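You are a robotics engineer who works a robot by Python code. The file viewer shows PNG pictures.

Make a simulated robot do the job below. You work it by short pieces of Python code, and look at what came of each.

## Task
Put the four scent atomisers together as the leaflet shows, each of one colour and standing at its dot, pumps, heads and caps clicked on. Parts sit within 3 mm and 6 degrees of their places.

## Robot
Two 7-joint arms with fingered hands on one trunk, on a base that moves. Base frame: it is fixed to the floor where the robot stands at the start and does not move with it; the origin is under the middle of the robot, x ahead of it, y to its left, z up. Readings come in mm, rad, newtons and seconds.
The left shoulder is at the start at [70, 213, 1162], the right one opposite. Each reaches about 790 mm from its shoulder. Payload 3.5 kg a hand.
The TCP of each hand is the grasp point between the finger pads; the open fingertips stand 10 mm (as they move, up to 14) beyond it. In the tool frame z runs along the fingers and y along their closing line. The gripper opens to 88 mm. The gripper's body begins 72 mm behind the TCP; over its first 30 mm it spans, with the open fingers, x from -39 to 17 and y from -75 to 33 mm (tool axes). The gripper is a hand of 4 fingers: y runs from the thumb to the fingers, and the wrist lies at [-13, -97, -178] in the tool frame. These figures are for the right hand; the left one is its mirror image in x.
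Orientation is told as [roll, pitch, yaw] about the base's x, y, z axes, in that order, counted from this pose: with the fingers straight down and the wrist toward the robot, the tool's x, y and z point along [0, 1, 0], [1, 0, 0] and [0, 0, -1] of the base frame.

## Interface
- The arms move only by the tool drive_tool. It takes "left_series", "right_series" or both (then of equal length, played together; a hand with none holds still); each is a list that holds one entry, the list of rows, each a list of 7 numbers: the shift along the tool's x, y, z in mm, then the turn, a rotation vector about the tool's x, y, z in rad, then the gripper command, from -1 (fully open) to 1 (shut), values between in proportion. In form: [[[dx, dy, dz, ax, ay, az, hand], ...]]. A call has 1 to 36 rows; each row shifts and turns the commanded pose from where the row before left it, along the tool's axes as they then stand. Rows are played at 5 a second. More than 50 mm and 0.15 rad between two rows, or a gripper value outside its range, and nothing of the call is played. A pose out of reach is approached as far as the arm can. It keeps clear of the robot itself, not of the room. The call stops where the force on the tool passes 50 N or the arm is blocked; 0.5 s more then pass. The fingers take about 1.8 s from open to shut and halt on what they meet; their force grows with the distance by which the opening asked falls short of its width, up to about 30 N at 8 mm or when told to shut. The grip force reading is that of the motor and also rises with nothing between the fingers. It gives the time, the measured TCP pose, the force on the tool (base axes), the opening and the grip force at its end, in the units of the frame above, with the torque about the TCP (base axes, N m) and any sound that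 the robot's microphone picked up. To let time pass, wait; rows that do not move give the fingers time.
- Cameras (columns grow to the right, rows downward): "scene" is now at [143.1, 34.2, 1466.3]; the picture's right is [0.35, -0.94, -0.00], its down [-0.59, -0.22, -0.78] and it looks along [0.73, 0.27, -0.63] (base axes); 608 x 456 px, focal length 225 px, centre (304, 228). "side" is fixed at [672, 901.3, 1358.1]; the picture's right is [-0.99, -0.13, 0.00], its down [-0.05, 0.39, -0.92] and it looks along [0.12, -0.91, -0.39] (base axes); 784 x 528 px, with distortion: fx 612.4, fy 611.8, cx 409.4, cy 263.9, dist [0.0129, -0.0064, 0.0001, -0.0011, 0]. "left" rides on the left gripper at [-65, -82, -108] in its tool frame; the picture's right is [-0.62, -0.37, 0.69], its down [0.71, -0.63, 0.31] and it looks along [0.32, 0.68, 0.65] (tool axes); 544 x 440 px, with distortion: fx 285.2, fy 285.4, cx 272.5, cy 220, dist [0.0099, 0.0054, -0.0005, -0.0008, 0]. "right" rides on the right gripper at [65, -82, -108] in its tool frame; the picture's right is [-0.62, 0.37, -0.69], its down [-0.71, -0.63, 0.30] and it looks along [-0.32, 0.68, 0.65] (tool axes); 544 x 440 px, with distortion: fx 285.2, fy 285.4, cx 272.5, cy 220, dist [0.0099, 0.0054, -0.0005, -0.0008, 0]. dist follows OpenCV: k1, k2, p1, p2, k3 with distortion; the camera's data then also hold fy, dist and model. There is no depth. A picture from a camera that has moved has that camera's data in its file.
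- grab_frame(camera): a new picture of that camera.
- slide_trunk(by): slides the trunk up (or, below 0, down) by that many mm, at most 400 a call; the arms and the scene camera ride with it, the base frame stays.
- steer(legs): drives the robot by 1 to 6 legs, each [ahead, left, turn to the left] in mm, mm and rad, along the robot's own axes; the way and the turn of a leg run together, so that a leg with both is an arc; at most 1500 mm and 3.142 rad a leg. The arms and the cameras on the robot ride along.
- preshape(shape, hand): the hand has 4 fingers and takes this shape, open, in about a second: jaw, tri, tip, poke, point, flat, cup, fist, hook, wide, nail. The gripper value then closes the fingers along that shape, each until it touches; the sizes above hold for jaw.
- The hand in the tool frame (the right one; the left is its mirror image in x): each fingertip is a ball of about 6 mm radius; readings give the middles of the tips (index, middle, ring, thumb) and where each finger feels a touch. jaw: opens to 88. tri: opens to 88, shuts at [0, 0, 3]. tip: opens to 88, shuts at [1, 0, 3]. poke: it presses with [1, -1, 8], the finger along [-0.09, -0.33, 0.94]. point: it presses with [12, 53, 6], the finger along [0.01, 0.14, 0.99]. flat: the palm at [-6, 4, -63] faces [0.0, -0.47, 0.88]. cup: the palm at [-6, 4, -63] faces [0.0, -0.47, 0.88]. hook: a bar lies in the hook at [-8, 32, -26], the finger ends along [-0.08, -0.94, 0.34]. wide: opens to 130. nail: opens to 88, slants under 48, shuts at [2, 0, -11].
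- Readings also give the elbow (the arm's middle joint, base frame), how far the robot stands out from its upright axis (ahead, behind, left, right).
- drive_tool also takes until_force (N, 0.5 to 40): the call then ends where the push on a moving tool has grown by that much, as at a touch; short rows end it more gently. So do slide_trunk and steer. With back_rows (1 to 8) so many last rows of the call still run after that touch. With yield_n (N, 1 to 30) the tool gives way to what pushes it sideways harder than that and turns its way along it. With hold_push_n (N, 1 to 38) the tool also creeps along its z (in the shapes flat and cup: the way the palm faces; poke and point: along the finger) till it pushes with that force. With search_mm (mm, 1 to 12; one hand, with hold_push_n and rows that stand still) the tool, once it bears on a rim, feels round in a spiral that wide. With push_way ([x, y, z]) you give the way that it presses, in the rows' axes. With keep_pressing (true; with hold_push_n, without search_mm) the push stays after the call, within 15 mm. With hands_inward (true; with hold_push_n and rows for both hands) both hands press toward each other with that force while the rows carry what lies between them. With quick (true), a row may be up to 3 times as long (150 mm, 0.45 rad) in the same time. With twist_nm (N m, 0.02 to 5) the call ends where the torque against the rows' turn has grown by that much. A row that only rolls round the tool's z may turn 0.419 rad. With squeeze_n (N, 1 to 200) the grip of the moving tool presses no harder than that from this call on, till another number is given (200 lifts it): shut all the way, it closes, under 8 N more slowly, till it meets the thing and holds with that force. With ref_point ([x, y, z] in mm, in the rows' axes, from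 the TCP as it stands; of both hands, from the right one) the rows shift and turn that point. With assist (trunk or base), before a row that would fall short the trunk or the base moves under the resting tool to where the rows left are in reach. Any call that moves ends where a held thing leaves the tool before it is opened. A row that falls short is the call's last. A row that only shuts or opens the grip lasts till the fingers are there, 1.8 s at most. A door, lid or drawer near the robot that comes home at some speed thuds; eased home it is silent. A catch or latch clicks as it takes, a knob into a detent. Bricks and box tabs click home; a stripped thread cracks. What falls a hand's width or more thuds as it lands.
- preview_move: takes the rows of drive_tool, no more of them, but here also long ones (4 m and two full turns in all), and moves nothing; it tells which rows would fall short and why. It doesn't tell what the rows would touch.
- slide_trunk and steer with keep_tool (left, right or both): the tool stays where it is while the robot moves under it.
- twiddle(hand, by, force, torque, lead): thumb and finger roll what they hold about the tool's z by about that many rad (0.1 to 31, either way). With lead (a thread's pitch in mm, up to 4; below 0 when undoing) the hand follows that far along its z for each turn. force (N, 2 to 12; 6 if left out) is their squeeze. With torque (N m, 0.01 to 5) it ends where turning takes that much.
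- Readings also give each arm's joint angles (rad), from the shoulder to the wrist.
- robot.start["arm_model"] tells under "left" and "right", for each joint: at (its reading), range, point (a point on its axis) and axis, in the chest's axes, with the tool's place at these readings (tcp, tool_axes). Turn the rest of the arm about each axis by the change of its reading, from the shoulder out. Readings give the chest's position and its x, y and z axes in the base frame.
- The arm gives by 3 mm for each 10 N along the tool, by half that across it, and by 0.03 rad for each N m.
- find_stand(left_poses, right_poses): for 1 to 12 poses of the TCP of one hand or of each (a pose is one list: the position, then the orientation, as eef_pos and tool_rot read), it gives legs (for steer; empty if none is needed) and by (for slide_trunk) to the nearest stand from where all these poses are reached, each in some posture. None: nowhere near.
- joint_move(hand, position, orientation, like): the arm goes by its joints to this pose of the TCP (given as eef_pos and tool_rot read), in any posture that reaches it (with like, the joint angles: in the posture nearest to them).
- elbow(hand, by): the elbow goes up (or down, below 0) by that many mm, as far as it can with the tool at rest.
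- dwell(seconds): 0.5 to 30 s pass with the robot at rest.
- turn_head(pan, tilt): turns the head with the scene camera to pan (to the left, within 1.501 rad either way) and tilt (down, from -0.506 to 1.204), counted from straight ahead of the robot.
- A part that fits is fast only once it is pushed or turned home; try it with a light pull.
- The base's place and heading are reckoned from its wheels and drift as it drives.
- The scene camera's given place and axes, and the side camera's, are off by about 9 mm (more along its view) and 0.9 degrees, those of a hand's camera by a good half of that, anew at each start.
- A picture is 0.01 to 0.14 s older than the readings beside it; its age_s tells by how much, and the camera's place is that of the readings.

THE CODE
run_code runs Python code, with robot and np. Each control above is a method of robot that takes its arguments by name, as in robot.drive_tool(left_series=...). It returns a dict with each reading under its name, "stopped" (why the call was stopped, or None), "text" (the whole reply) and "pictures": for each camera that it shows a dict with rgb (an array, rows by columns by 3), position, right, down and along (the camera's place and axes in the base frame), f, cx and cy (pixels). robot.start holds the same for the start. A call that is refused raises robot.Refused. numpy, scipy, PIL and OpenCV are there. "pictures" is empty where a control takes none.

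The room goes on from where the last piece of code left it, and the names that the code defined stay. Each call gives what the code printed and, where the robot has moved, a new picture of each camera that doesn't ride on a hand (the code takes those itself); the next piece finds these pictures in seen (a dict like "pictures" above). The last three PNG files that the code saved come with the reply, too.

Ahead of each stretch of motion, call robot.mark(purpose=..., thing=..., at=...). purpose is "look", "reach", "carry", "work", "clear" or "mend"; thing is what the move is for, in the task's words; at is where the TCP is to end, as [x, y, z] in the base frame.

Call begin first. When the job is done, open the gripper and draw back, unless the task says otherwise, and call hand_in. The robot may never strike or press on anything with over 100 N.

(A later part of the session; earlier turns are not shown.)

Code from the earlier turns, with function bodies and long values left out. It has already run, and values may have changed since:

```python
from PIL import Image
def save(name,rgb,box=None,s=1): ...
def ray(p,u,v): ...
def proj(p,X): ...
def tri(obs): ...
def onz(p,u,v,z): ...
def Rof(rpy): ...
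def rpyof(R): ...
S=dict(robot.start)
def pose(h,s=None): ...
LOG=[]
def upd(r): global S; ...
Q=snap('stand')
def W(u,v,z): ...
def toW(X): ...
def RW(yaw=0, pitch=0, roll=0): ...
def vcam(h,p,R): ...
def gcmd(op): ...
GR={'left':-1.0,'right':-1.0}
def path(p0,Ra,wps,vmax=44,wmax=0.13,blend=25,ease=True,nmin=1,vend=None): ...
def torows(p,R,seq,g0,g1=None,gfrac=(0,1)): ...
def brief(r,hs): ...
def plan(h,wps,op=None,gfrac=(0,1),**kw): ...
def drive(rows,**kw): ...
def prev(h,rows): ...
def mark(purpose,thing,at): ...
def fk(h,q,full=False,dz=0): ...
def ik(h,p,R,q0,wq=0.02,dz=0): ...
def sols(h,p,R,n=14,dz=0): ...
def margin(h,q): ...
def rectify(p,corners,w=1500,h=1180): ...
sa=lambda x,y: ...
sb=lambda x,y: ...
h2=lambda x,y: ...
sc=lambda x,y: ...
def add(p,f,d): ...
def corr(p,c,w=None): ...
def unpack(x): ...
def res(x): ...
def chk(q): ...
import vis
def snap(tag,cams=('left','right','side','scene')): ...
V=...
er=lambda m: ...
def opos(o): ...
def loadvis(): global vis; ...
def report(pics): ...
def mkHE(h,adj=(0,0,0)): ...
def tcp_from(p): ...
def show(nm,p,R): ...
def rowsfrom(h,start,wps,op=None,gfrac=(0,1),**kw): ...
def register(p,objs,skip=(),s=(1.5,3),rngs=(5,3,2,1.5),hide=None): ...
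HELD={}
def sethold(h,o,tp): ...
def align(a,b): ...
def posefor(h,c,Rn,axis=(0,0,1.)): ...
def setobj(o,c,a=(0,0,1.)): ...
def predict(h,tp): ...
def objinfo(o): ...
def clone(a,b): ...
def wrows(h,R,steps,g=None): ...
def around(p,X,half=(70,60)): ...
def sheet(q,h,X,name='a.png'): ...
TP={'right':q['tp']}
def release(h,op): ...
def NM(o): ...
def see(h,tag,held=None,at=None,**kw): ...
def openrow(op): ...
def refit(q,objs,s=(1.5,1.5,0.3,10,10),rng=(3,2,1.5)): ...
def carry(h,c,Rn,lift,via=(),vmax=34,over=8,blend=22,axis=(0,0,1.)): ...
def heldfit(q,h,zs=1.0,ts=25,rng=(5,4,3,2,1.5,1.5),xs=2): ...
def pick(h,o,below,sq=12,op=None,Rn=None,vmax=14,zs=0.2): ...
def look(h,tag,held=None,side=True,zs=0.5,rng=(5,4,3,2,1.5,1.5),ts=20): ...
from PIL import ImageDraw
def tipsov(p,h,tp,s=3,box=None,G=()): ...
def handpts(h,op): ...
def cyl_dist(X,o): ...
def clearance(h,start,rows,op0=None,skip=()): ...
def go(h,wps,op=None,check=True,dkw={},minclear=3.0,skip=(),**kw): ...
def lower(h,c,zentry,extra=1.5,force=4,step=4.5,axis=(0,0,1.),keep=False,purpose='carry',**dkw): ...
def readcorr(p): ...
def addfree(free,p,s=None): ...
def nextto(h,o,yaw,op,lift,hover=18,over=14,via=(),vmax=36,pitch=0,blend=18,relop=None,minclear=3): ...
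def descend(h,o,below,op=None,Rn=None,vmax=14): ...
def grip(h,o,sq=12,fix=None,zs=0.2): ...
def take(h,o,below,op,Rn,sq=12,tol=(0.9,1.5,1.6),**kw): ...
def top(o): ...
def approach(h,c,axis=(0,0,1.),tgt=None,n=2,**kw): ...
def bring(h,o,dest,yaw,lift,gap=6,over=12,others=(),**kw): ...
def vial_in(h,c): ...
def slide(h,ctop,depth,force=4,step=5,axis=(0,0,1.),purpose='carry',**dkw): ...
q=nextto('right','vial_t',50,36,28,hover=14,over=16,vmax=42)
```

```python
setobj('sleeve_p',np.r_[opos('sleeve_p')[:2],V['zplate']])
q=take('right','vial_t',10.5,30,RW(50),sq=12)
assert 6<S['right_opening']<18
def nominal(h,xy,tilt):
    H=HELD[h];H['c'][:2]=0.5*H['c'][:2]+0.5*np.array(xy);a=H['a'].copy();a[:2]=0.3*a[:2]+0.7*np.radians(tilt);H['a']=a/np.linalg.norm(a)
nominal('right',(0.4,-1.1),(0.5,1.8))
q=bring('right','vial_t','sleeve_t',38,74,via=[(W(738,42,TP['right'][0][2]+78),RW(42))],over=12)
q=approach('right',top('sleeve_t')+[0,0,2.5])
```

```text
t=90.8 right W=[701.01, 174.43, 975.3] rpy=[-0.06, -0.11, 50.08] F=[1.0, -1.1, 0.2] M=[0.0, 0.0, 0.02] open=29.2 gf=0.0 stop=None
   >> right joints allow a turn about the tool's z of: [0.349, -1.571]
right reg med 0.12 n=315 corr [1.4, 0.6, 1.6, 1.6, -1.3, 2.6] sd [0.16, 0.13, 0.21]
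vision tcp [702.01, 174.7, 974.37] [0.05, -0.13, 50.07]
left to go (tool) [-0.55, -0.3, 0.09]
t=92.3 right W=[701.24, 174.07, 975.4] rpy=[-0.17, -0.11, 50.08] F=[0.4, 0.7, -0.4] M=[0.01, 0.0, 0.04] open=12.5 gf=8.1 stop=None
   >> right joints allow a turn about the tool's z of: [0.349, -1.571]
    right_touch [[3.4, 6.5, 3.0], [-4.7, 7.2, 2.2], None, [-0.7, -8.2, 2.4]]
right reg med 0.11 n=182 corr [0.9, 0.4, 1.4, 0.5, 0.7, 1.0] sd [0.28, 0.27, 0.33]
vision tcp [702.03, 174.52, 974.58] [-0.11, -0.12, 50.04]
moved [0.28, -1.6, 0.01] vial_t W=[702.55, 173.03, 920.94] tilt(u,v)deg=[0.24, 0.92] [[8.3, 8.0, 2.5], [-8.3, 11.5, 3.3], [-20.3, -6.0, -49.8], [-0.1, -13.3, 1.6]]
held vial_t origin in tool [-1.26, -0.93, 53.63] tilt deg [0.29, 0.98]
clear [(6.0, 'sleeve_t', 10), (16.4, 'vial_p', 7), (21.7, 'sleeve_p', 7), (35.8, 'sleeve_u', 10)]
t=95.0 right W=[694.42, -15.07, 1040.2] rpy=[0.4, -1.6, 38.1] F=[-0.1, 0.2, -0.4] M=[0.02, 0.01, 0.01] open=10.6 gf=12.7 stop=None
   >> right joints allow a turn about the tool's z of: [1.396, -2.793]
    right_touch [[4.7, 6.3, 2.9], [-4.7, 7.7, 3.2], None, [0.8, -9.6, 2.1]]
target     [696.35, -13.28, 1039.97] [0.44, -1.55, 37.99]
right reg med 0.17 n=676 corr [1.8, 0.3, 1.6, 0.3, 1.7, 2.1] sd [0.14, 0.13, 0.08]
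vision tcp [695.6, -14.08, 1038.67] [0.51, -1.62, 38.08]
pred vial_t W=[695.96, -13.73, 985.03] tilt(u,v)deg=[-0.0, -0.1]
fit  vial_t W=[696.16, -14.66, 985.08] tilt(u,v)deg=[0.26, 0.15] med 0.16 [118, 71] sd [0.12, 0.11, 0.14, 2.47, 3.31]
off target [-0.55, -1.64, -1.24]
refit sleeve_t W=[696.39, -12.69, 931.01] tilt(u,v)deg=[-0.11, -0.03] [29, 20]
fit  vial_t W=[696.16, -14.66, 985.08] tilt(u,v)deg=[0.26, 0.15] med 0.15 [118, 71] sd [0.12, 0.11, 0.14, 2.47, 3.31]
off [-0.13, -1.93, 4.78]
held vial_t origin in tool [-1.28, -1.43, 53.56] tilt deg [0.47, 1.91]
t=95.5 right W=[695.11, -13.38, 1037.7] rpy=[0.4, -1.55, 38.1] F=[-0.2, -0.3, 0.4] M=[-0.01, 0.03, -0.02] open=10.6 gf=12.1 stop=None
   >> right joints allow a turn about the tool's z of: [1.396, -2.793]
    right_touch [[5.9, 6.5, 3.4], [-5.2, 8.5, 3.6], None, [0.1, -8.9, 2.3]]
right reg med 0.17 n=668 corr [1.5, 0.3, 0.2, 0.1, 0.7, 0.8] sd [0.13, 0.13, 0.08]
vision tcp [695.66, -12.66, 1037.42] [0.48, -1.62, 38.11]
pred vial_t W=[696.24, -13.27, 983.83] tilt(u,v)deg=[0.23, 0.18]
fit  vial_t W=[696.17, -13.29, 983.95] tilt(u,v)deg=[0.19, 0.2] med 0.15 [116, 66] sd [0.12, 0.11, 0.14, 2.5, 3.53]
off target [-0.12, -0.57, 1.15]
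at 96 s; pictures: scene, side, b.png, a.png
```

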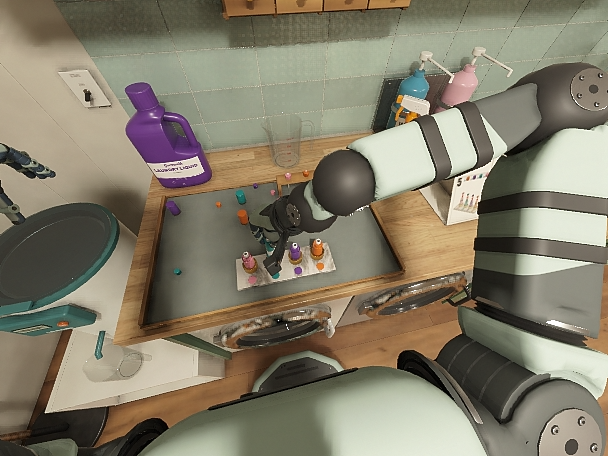

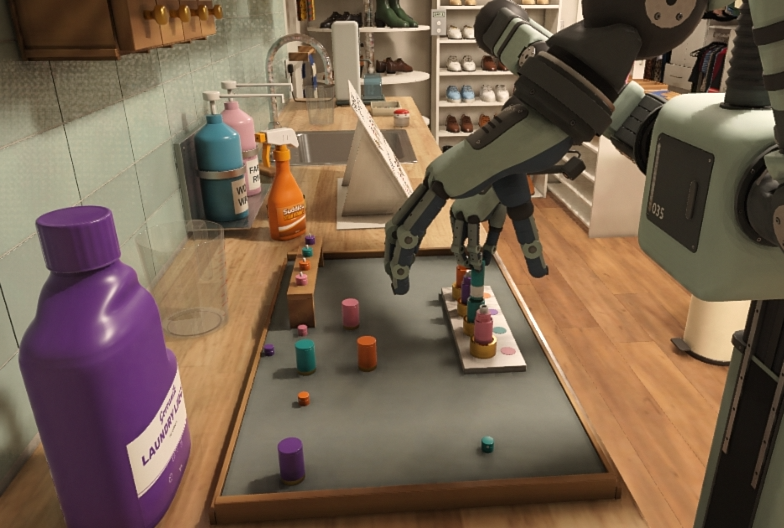

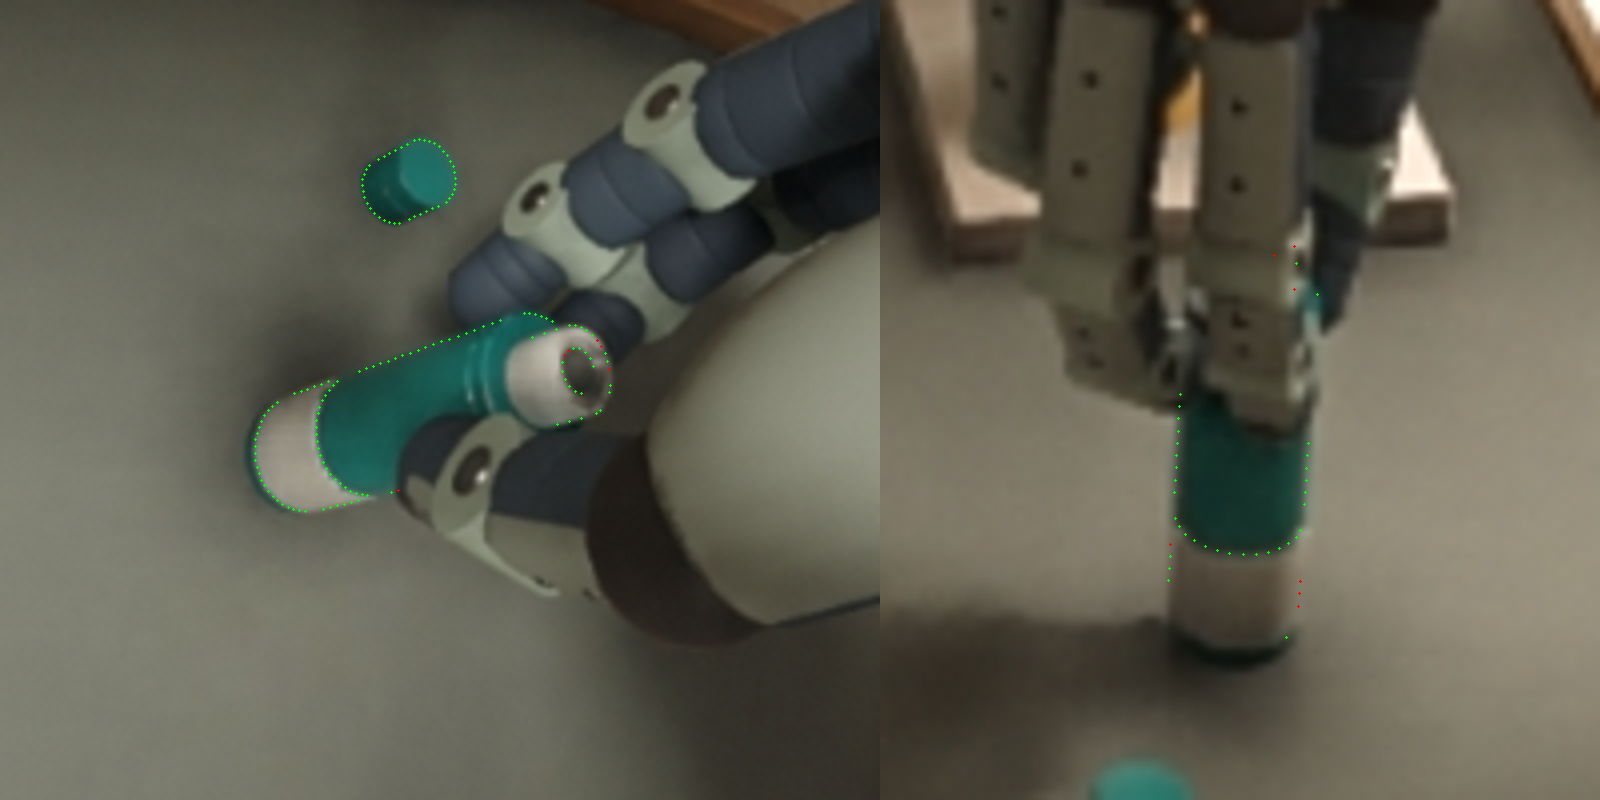

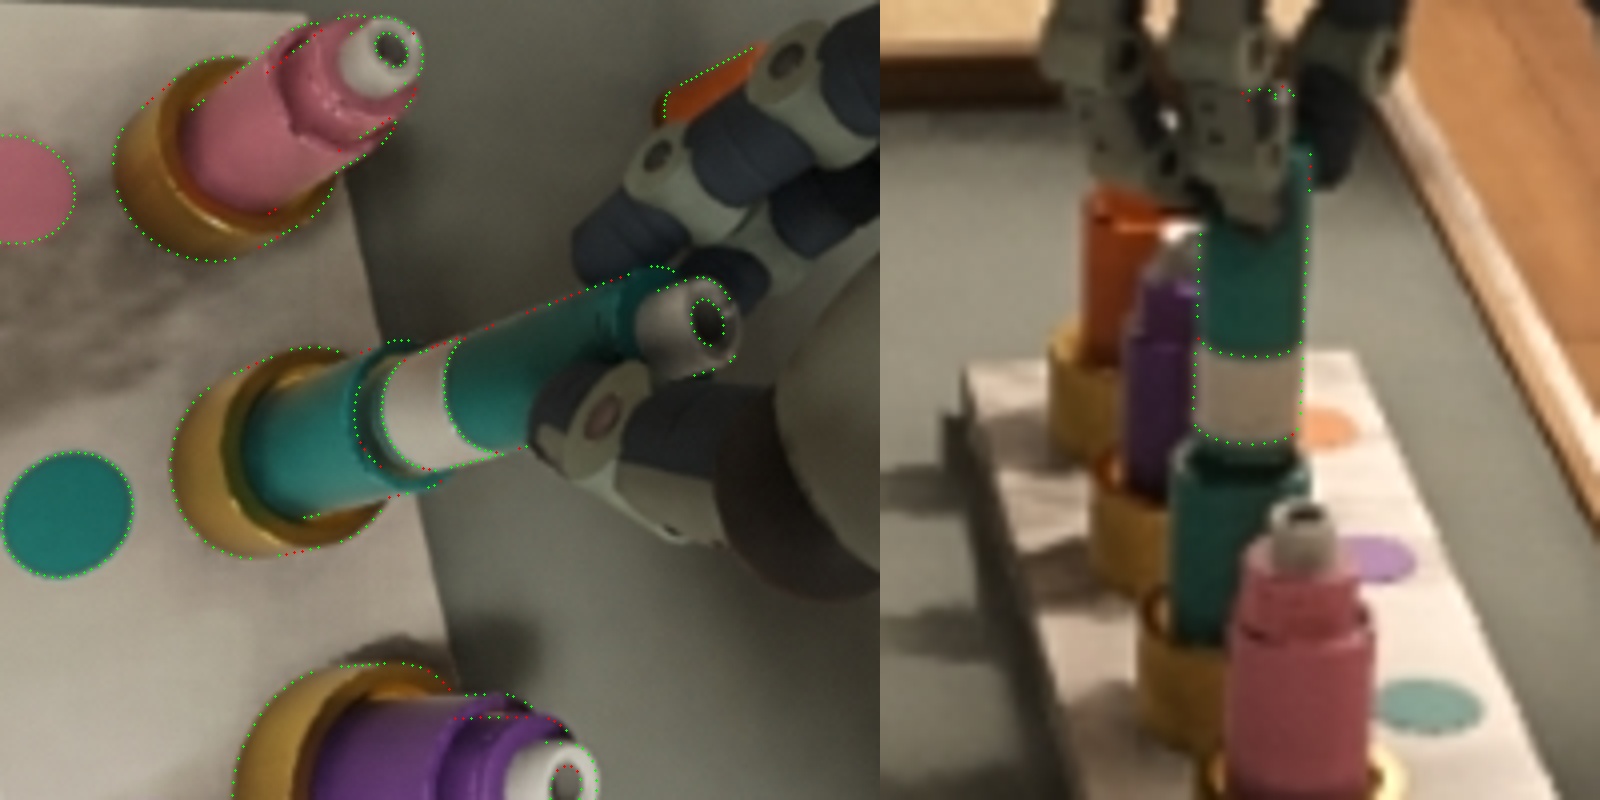

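```python
setobj('sleeve_t',W(696.65,-12.85,V['zplate']))
q=vial_in('right','t')
pv=[p for p in LOG if p['tag']=='hov_vial_u' and p['cam']=='right'][0]
im=vis.overlay(pv,V,[],(195,10,315,210),6);d=ImageDraw.Draw(im);cp=vis.campose(pv,V)
for o_ in('pump_p','pump_o','pump_t'):
    for z in(-55,-50,-45,-40,0,11,15,18,21):
        x,y=vis.pj(pv,cp,opos(o_)+[0,0,z])[0];x=(x-195+.5)*6;y=(y-10+.5)*6;d.ellipse([x-1.5,y-1.5,x+1.5,y+1.5],fill=(0,0,255) if z%10 else (255,0,0))
im.save('b.png')
```

```text
held vial_t origin in tool [-1.26, -1.49, 53.44] tilt deg [0.52, 1.88]
t=98.7 right W=[695.82, -12.51, 991.8] rpy=[0.8, -1.95, 38.16] F=[1.8, 0.4, 0.1] M=[0.02, 0.01, -0.02] open=11.1 gf=12.3 stop=stopped in row 12 (right hand): the force on the tool changed by as much as was asked; the commanded pose now lies on the row's line, as far along as the tool got
   >> right joints allow a turn about the tool's z of: [1.396, -2.793] | stopped in row 12 (right hand): the force on the tool changed by as much as was asked; the commanded pose now lies on the row's line, as far along as the tool got
    right_touch [[3.7, 6.2, 2.6], [-4.6, 8.5, 2.2], None, [0.3, -9.3, 2.5]]
right reg med 0.21 n=675 corr [0.7, -0.0, 1.0, 0.5, 0.6, 1.2] sd [0.13, 0.11, 0.07]
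vision tcp [696.68, -11.72, 990.29] [0.81, -1.97, 38.08]
pred vial_t W=[697.26, -11.91, 936.81] tilt(u,v)deg=[0.12, -0.28]
fit  vial_t W=[696.77, -12.05, 937.31] tilt(u,v)deg=[-0.06, -0.68] med 0.18 [44, 24] sd [0.86, 0.73, 0.25, 12.15, 14.6]
foot over plate 6.296628852921344
t=100.3 right W=[694.91, -12.0, 990.7] rpy=[0.8, -1.95, 38.16] F=[0.0, 0.8, 0.6] M=[0.04, 0.02, -0.01] open=35.1 gf=0.2 stop=None
   >> right joints allow a turn about the tool's z of: [1.396, -2.793]
right reg med 0.24 n=697 corr [1.0, 0.6, 0.9, 0.3, 0.7, -0.5] sd [0.13, 0.1, 0.07]
vision tcp [695.52, -11.97, 989.65] [0.82, -1.96, 38.08]
refit vial_t W=[696.35, -12.54, 934.44] tilt(u,v)deg=[-0.11, 0.1] [63, 20]
refit sleeve_t W=[696.53, -12.51, 930.68] tilt(u,v)deg=[0.02, -0.08] [17, 11]
at 100 s; pictures: scene, side, a.png, b.png
```

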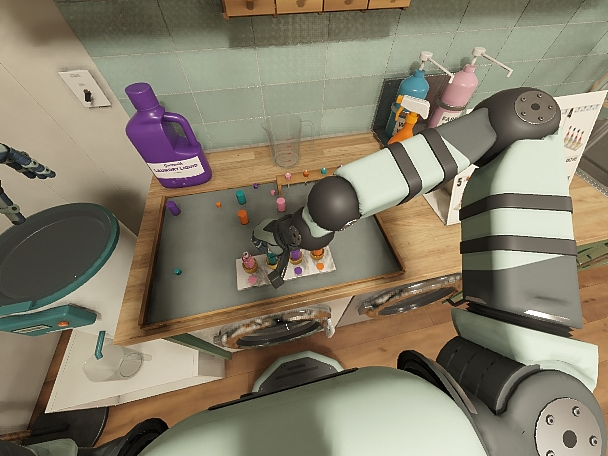

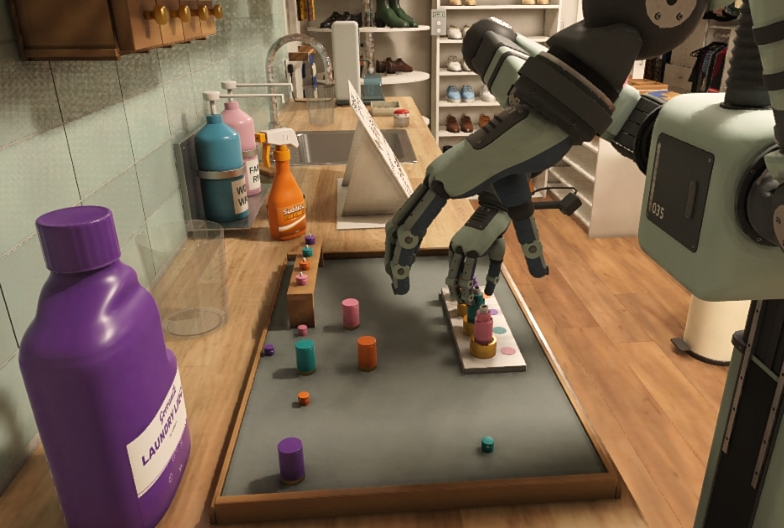

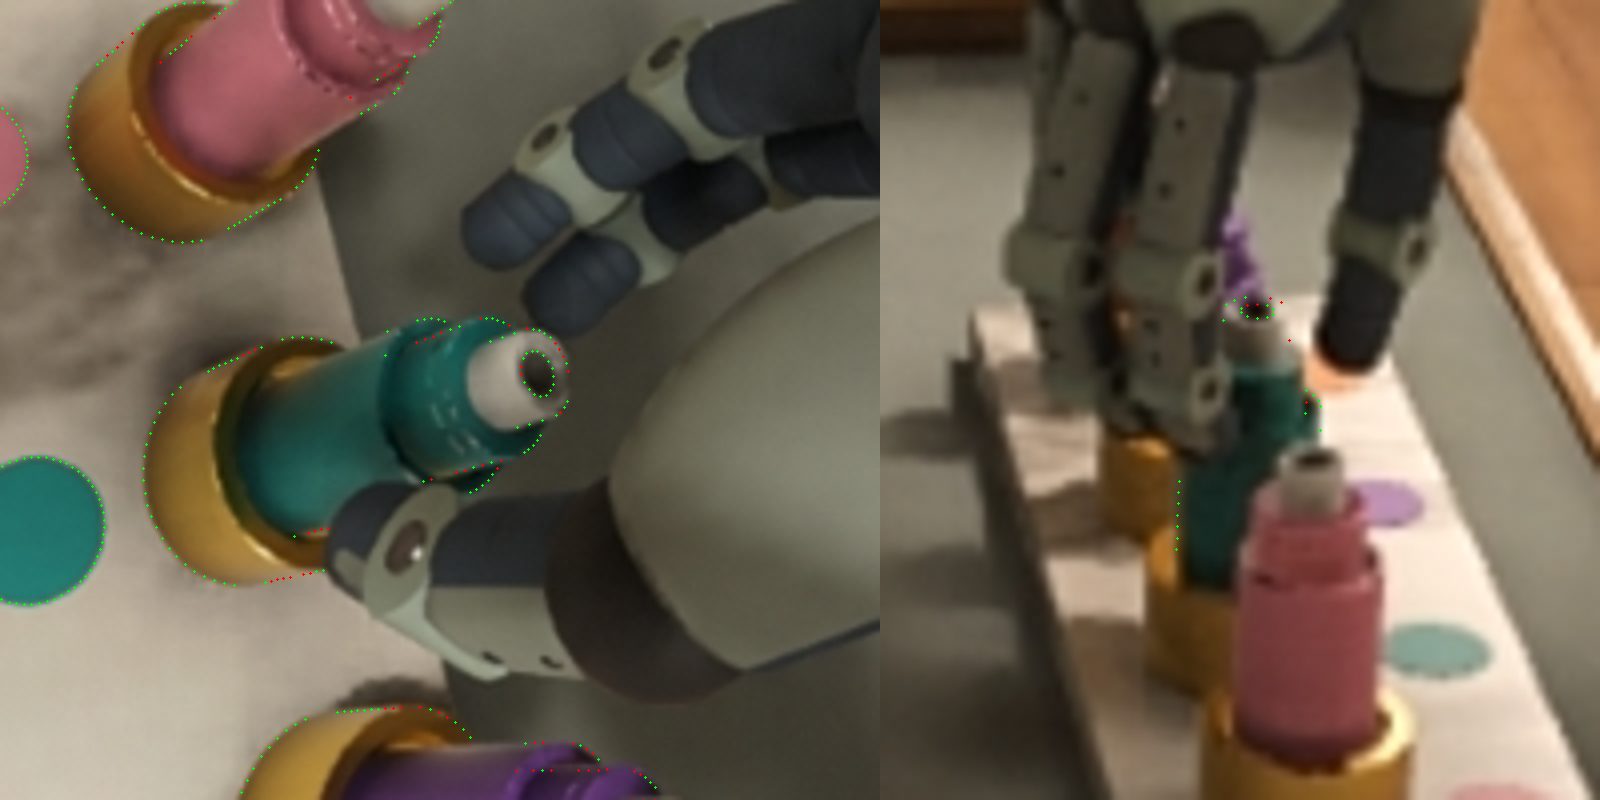

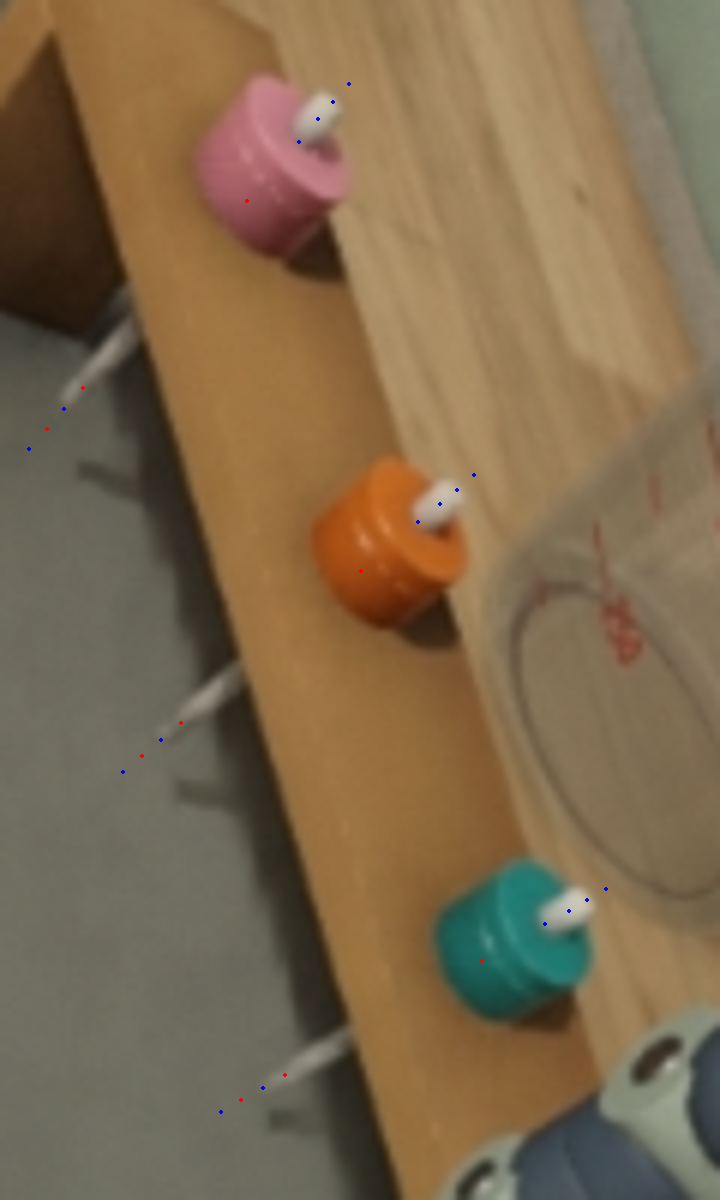

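```python
print('jug',toW(onz(vis.__dict__['np'].array([0]) is None or corr(Q['scene'],np.array([V[('scene',i)] for i in range(6)])),334,163,918)))
s=open('vis.py').read()
s=s.replace("'pump':[('c','pu_r','zero','pu_h')]","'pump':[('c','pu_r','zero','pu_h'),('s','pu_rs','pu_h','pu_H'),('s','pu_rt','pu_t','zero')]")
s=s.replace("'pump':[('pu_r','zero','pu_h')]","'pump':[('pu_r','zero','pu_h'),('pu_rs','pu_h','pu_H'),('pu_rt','pu_T','zero')]")
s=s.replace("    q=g['uv']+(off-1.8)[:,None]*g['n']","    q=g['uv']+(off-(1.0 if g['rn'] in('pu_rs','pu_rt') else 1.8))[:,None]*g['n']")
s=s.replace("    k&=colok(g,off)\n","    k&=colok(g,off)\n    if g['rn']=='pu_rt' and g['o'] in INRACK: k&=False\n")
s=s.replace("ZREF={}","ZREF={};INRACK={'pump_p','pump_o','pump_t','pump_u'}")
open('vis.py','w').write(s);loadvis()
V.update(pu_rs=1.8,pu_H=17.6,pu_rt=1.5,pu_t=-38.,pu_T=-44.5)
for c in 'outp':
    setobj('sleeve_'+c,np.r_[opos('sleeve_'+c)[:2],V['zplate']]);setobj('vial_'+c,np.r_[top('vial_'+c)[:2],934.7]);print(objinfo('sleeve_'+c),objinfo('vial_'+c))
q=nextto('right','pump_p',30,32,30,hover=20,over=12,vmax=42)
refit(q,['pump_p','pump_o','pump_t'],s=(1,1,0.2,3,3));sheet(q,'right',top('pump_p'),'b.png');save('c.png',q['right']['rgb'],s=2)
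```

```text
jug [1081.2 -122.3  918. ]
sleeve_o W=[695.2, -124.06, 931.02] tilt(u,v)deg=[0.0, 0.0] vial_o W=[694.38, -124.32, 934.7] tilt(u,v)deg=[0.0, 0.0]
sleeve_u W=[696.49, -68.92, 931.02] tilt(u,v)deg=[0.0, 0.0] vial_u W=[695.83, -69.01, 934.7] tilt(u,v)deg=[0.0, 0.0]
sleeve_t W=[696.53, -12.51, 931.02] tilt(u,v)deg=[0.0, 0.0] vial_t W=[696.23, -12.43, 934.7] tilt(u,v)deg=[0.0, 0.0]
sleeve_p W=[697.03, 42.71, 931.02] tilt(u,v)deg=[0.0, 0.0] vial_p W=[696.85, 42.6, 934.7] tilt(u,v)deg=[0.0, 0.0]
clear [(7.7, 'vial_t', 1), (8.3, 'sleeve_t', 1), (15.4, 'pump_p', 10), (20.7, 'sleeve_p', 1)]
t=103.1 right W=[938.28, -99.23, 1010.3] rpy=[-0.17, 0.0, 29.74] F=[0.0, -0.7, -1.3] M=[-0.02, -0.03, -0.02] open=32.6 gf=0.0 stop=None
   >> right joints allow a turn about the tool's z of: [1.396, -1.222]
right reg med 0.23 n=360 corr [-1.7, 1.6, 0.4, 1.1, 0.1, 1.4] sd [0.2, 0.15, 0.12]
vision tcp [938.38, -98.95, 1008.94] [-0.06, -0.1, 29.81]
target     [940.25, -96.66, 1008.02] [0.0, 0.0, 30.0]
refit pump_p W=[940.03, -96.59, 976.81] tilt(u,v)deg=[0.0, 0.01] [69, 21]
refit pump_o W=[939.65, -151.06, 976.77] tilt(u,v)deg=[-0.01, -0.01] [65, 24]
refit pump_t W=[939.83, -206.09, 976.7] tilt(u,v)deg=[-0.0, -0.0] [0, 24]
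at 103 s; pictures: scene, side, b.png, c.png
```

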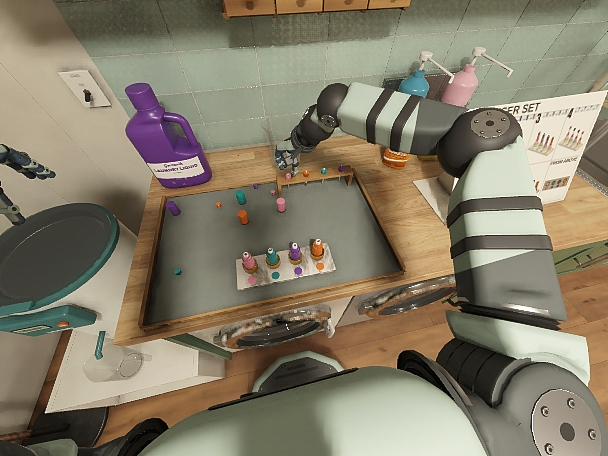

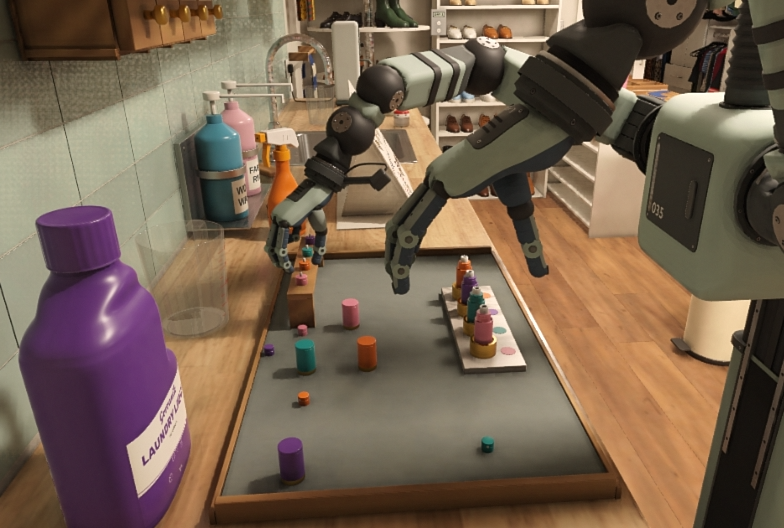

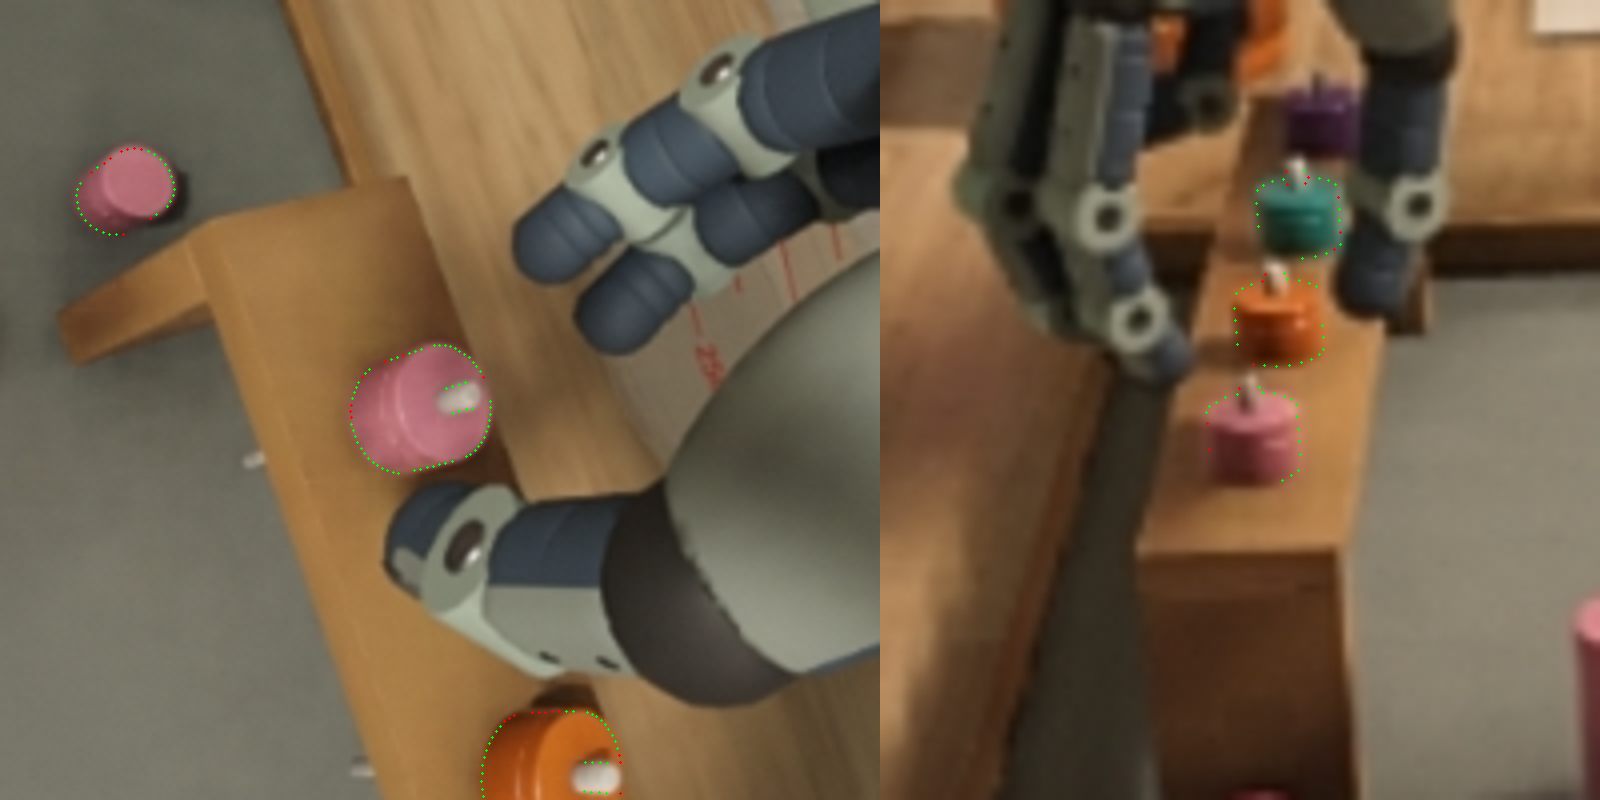

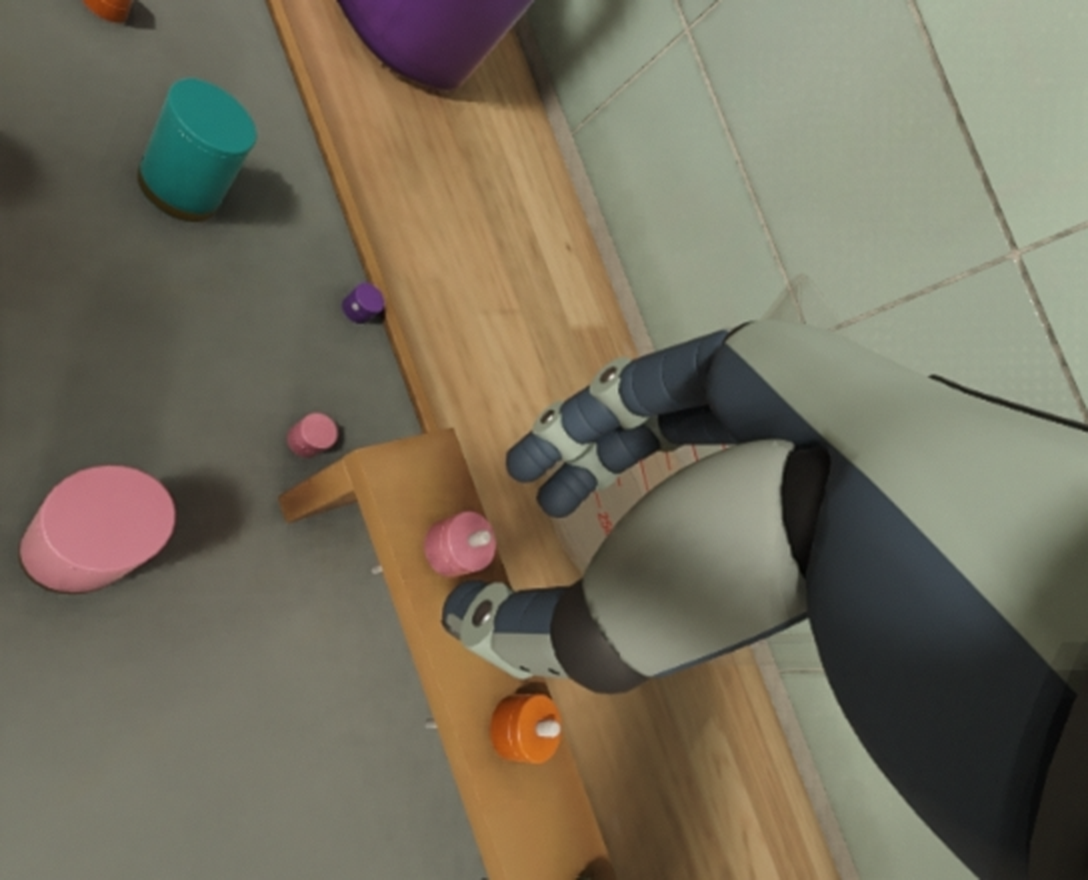

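```python
q=take('right','pump_p',0.6,28,RW(30),sq=14,tol=(0.9,1.3,0.9),zs=0.4)
```

```text
t=104.1 right W=[939.68, -95.75, 990.5] rpy=[-0.17, -0.11, 29.74] F=[0.5, -0.2, -0.1] M=[0.02, 0.03, -0.02] open=28.5 gf=0.2 stop=None
   >> right joints allow a turn about the tool's z of: [1.396, -1.047]
right reg med 0.24 n=375 corr [0.4, -0.3, 1.3, 2.8, 2.7, 1.9] sd [0.18, 0.13, 0.09]
vision tcp [939.84, -95.46, 988.45] [-0.01, -0.19, 29.81]
left to go (tool) [-1.37, -0.7, 0.94]
t=105.7 right W=[941.45, -96.97, 988.8] rpy=[-0.17, 0.0, 29.74] F=[1.0, -0.3, -0.2] M=[-0.01, 0.03, 0.02] open=11.9 gf=9.9 stop=None
   >> right joints allow a turn about the tool's z of: [1.396, -1.047]
    right_touch [[4.2, 6.4, 3.3], [-5.8, 6.1, 3.0], None, [0.0, -8.7, 2.1]]
right reg med 0.21 n=314 corr [0.2, -0.5, -0.4, 2.0, 0.3, 1.4] sd [0.19, 0.13, 0.09]
vision tcp [940.58, -96.43, 987.84] [-0.03, -0.21, 29.8]
moved [-0.95, -0.41, 0.16] pump_p W=[939.07, -97.0, 976.97] tilt(u,v)deg=[-0.32, -0.39] [[6.8, 8.9, 3.1], [-7.0, 9.9, 2.7], [-21.1, -5.6, -47.2], [0.3, -14.7, 2.2]]
held pump_p origin in tool [0.26, -1.63, 10.86] tilt deg [-0.21, -0.27]
at 106 s; pictures: scene, side, b.png
```

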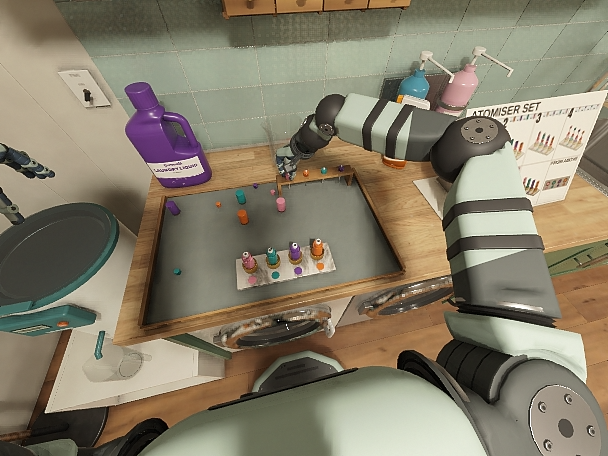

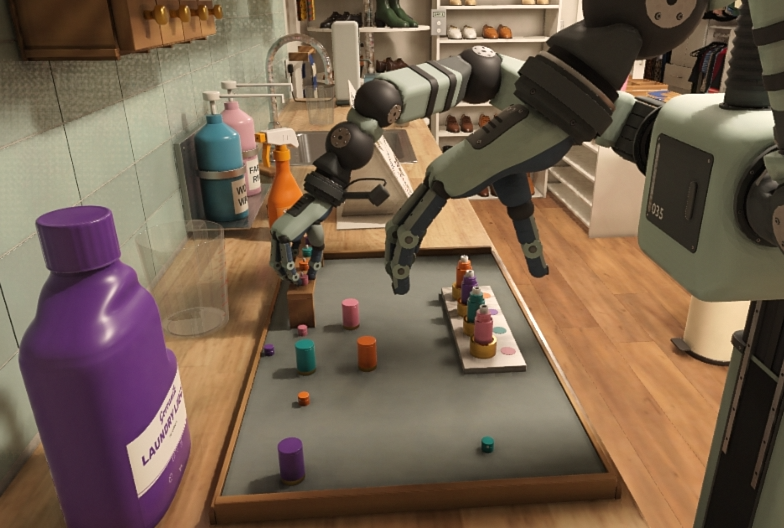

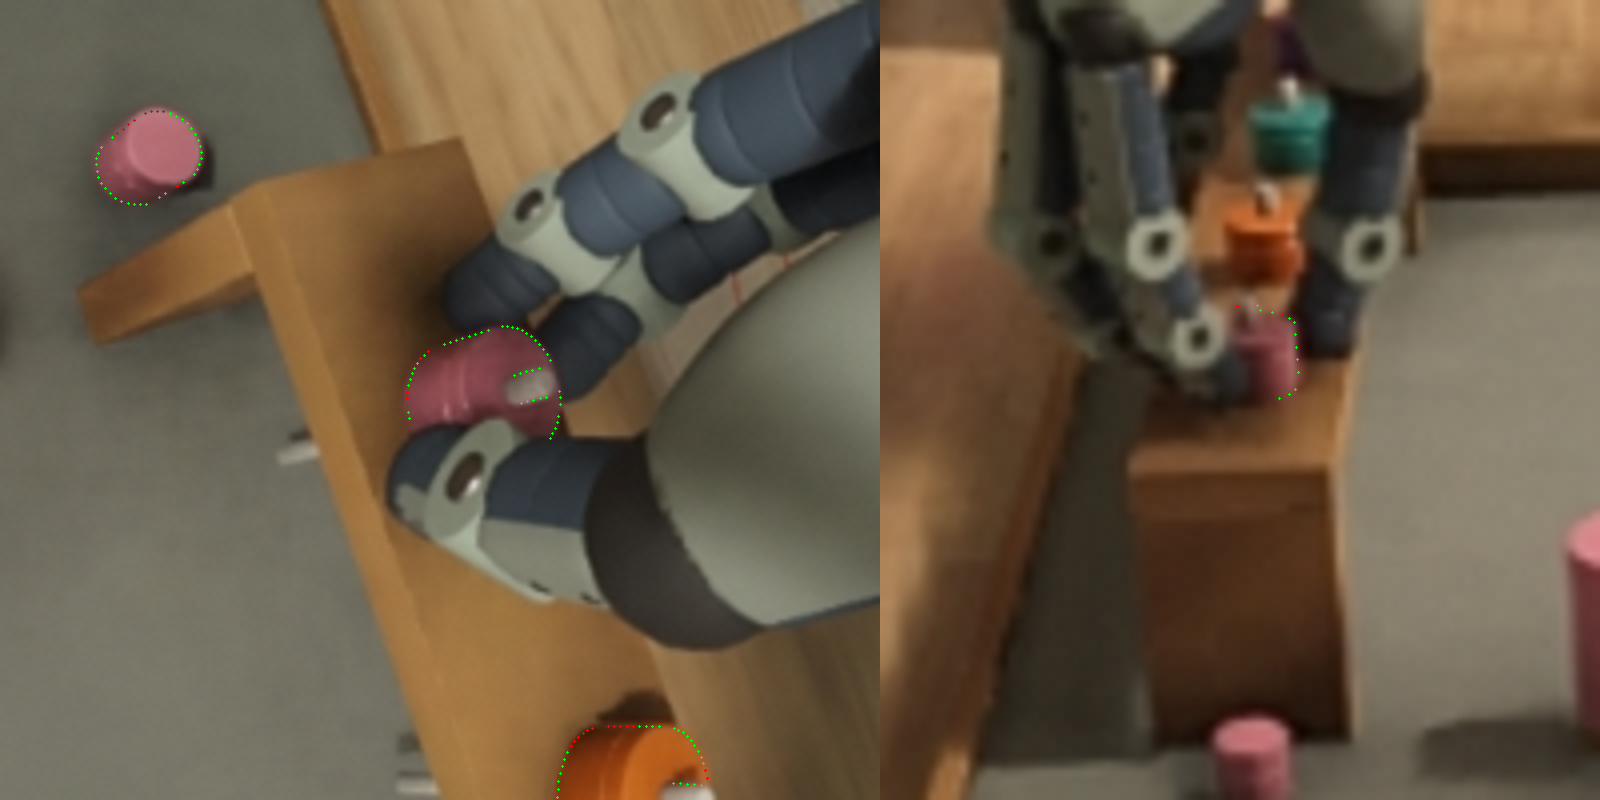

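```python
def tipof(o):
    c,R=vis.opose(o,V);return c+R[:,2]*V['pu_T']
def bringpump(h,c,yaw,via=(),over=10):
    o='pump_'+c;dest='vial_'+c;vis.INRACK.discard(o)
    t,Rt=posefor(h,top(dest)+[0,0,6-V['pu_T']],RW(yaw));mark('carry',NM(o),t);p0=TP[h][0]
    go(h,[(p0+[0,0,t[2]+over-p0[2]],None),*via,(t+[0,0,over],Rt),(t,Rt)],vmax=34,blend=20);show('target    ',t,Rt)
    q=see(h,'hov_'+o,o,ts=60,zs=0.7);refit(q,[dest],s=(0.8,0.8,0.2,3,3));heldfit(q,h,0.7,60)
    print('tip off',np.round(toW(tipof(o)-top(dest)),2).tolist());sheet(q,h,top(dest)+[0,0,22]);return q
q=bringpump('right','p',35)
```

```text
clear [(6.0, 'vial_p', 14), (24.2, 'sleeve_p', 14), (33.7, 'pump_o', 1), (44.0, 'vial_t', 12)]
t=109.6 right W=[699.45, 41.72, 1059.4] rpy=[-0.23, 0.46, 35.07] F=[-0.1, -0.4, 0.1] M=[0.01, 0.01, -0.01] open=10.1 gf=14.2 stop=None
   >> right joints allow a turn about the tool's z of: [0.873, -2.618]
    right_touch [[5.1, 7.1, 3.1], [-5.1, 6.4, 4.4], None, [0.2, -7.6, 1.9]]
target     [698.35, 43.38, 1059.9] [-0.21, 0.27, 35.0]
right reg med 0.19 n=521 corr [0.7, -0.4, 1.1, 1.1, 1.5, 1.8] sd [0.18, 0.16, 0.11]
vision tcp [698.92, 42.16, 1058.34] [-0.09, 0.33, 35.15]
pred pump_p W=[697.4, 41.38, 1047.49] tilt(u,v)deg=[0.12, -0.07]
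fit  pump_p W=[698.04, 42.52, 1048.36] tilt(u,v)deg=[0.21, 0.1] med 0.27 [94, 43] sd [0.17, 0.08, 0.26, 3.96, 9.74]
refit vial_p W=[697.04, 42.67, 934.63] tilt(u,v)deg=[-0.0, 0.01] [45, 32]
fit  pump_p W=[698.04, 42.57, 1048.39] tilt(u,v)deg=[0.21, 0.11] med 0.27 [94, 43] sd [0.17, 0.08, 0.26, 3.96, 9.74]
tip off [0.85, -0.19, 5.42]
at 110 s; pictures: scene, side, a.png
```

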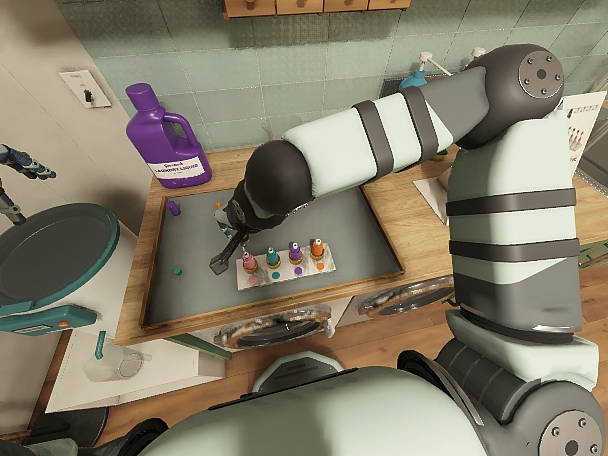

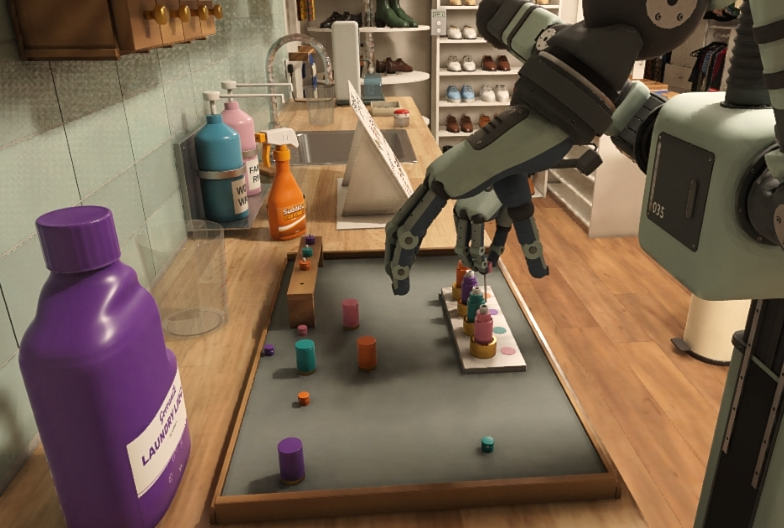

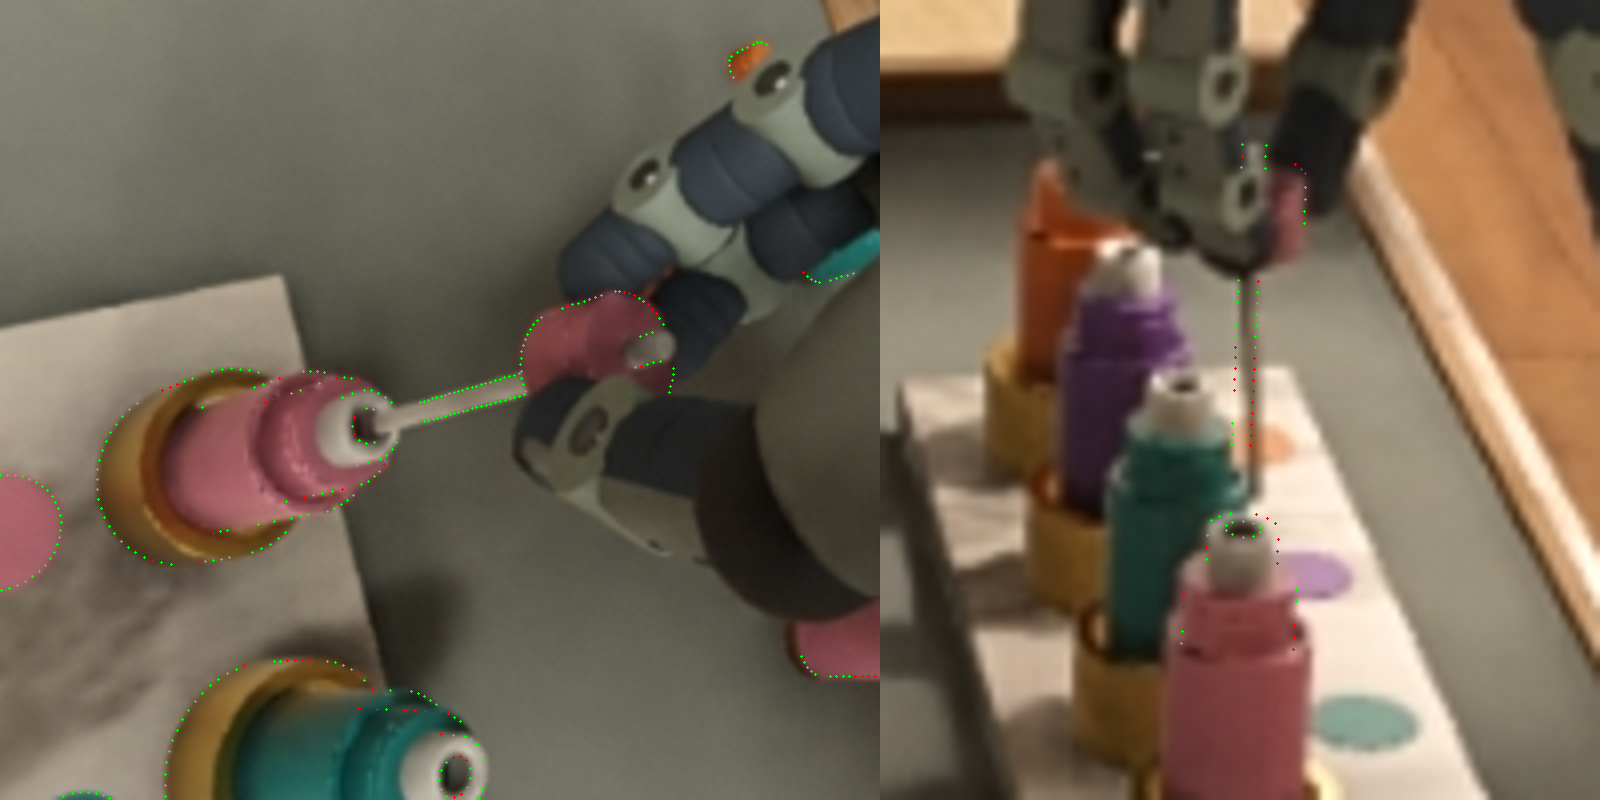

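```python
s=open('vis.py').read()
s=s.replace("('s','pu_rt','pu_t','zero')","('r','pu_r0','pu_t','zero')")
s=s.replace("        if ty=='o': out.append","        if ty=='r':\n            m=24;out.append((rn,a,b,np.full(m,az+np.pi/2),(np.arange(m)+.5)/m*.95,1))\n        elif ty=='o': out.append")
s=s.replace("k&=~hidden(X,cp[0],objs,V,o)","k&=~hidden(X+(3*(cp[0]-X)/np.linalg.norm(cp[0]-X,axis=1)[:,None] if rn=='pu_r0' else 0),cp[0],objs,V,o);g['rpx']=1.5*p['f']/((c-cp[0])@cp[1])[2]")
s=s.replace("def edges(g,rng,thr=5):\n","""def ridge(g,rng):
    if g['o'] in INRACK: return False
    F=feat(g['p']);D=int(round((g['rpx']+0.9)*4));t=np.arange(-rng*4-D,rng*4+D+.1)/4;n=g['n'];tg=np.c_[-n[:,1],n[:,0]];pr=0
    for s in(-.6,0,.6):
        q=g['uv'][:,None]+t[None,:,None]*n[:,None]+s*tg[:,None]
        pr=pr+np.stack([map_coordinates(f,[q[...,1],q[...,0]],order=1,mode='nearest') for f in F],-1)/3
    from scipy.ndimage import uniform_filter1d
    c=uniform_filter1d(pr,max(1,int(g['rpx']*5))|1,axis=1)[:,D:-D];a=c-pr[:,:-2*D];b=c-pr[:,2*D:];t=t[D:-D]
    M=np.sqrt(np.maximum((a*b).sum(2),0))*(np.hypot(c[...,1],c[...,2])<22)*np.exp(-.5*(t/(rng*1.2))**2)
    i=M.argmax(1);ar=np.arange(len(i));m=M[ar,i];w=np.maximum(M-.6*m[:,None],0)*(abs(t[None]-t[i][:,None])<1.3);off=(w*t).sum(1)/(w.sum(1)+1e-9)
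    k=m>3
    for key in('ph','f','uv','n'): g[key]=g[key][k]
    g['e']=g['uv']+off[k,None]*g['n'];g['w']=np.minimum(m[k]/8,1)*2
    return k.any()
def edges(g,rng,thr=5):
    if g['rn']=='pu_r0': return ridge(g,rng)
""")
open('vis.py','w').write(s);loadvis();V['pu_r0']=0.01;vis.INRACK.discard('pump_p')
def pumpview(q,h,o,dest,name='a.png'):
    ims=[]
    for cam,half,sc in((h,(55,50),8),('side',(22,33),12)):
        p=q[cam];cp=vis.campose(p,V);b=around(p,(tipof(o)+opos(o))/2,half);im=vis.overlay(p,V,q['G'],b,sc);d=ImageDraw.Draw(im)
        for X_,col in((tipof(o),(0,80,255)),(top(dest),(255,255,0))):
            x,y=vis.pj(p,cp,X_)[0];x=(x-b[0]+.5)*sc;y=(y-b[1]+.5)*sc;d.ellipse([x-3,y-3,x+3,y+3],outline=col)
        ims.append(im)
    im=Image.new('RGB',(sum(i.width for i in ims),800));x=0
    for i in ims: im.paste(i,(x,0));x+=i.width
    im.save(name)
heldfit(q,'right',0.7,60);print('tip off',np.round(toW(tipof('pump_p')-top('vial_p')),2).tolist());pumpview(q,'right','pump_p','vial_p')
```

```text
fit  pump_p W=[698.04, 42.52, 1048.31] tilt(u,v)deg=[0.93, 0.14] med 0.20 [67, 25] sd [0.15, 0.08, 0.26, 3.89, 11.98]
tip off [0.28, -0.27, 5.34]
at 110 s; pictures: a.png
```

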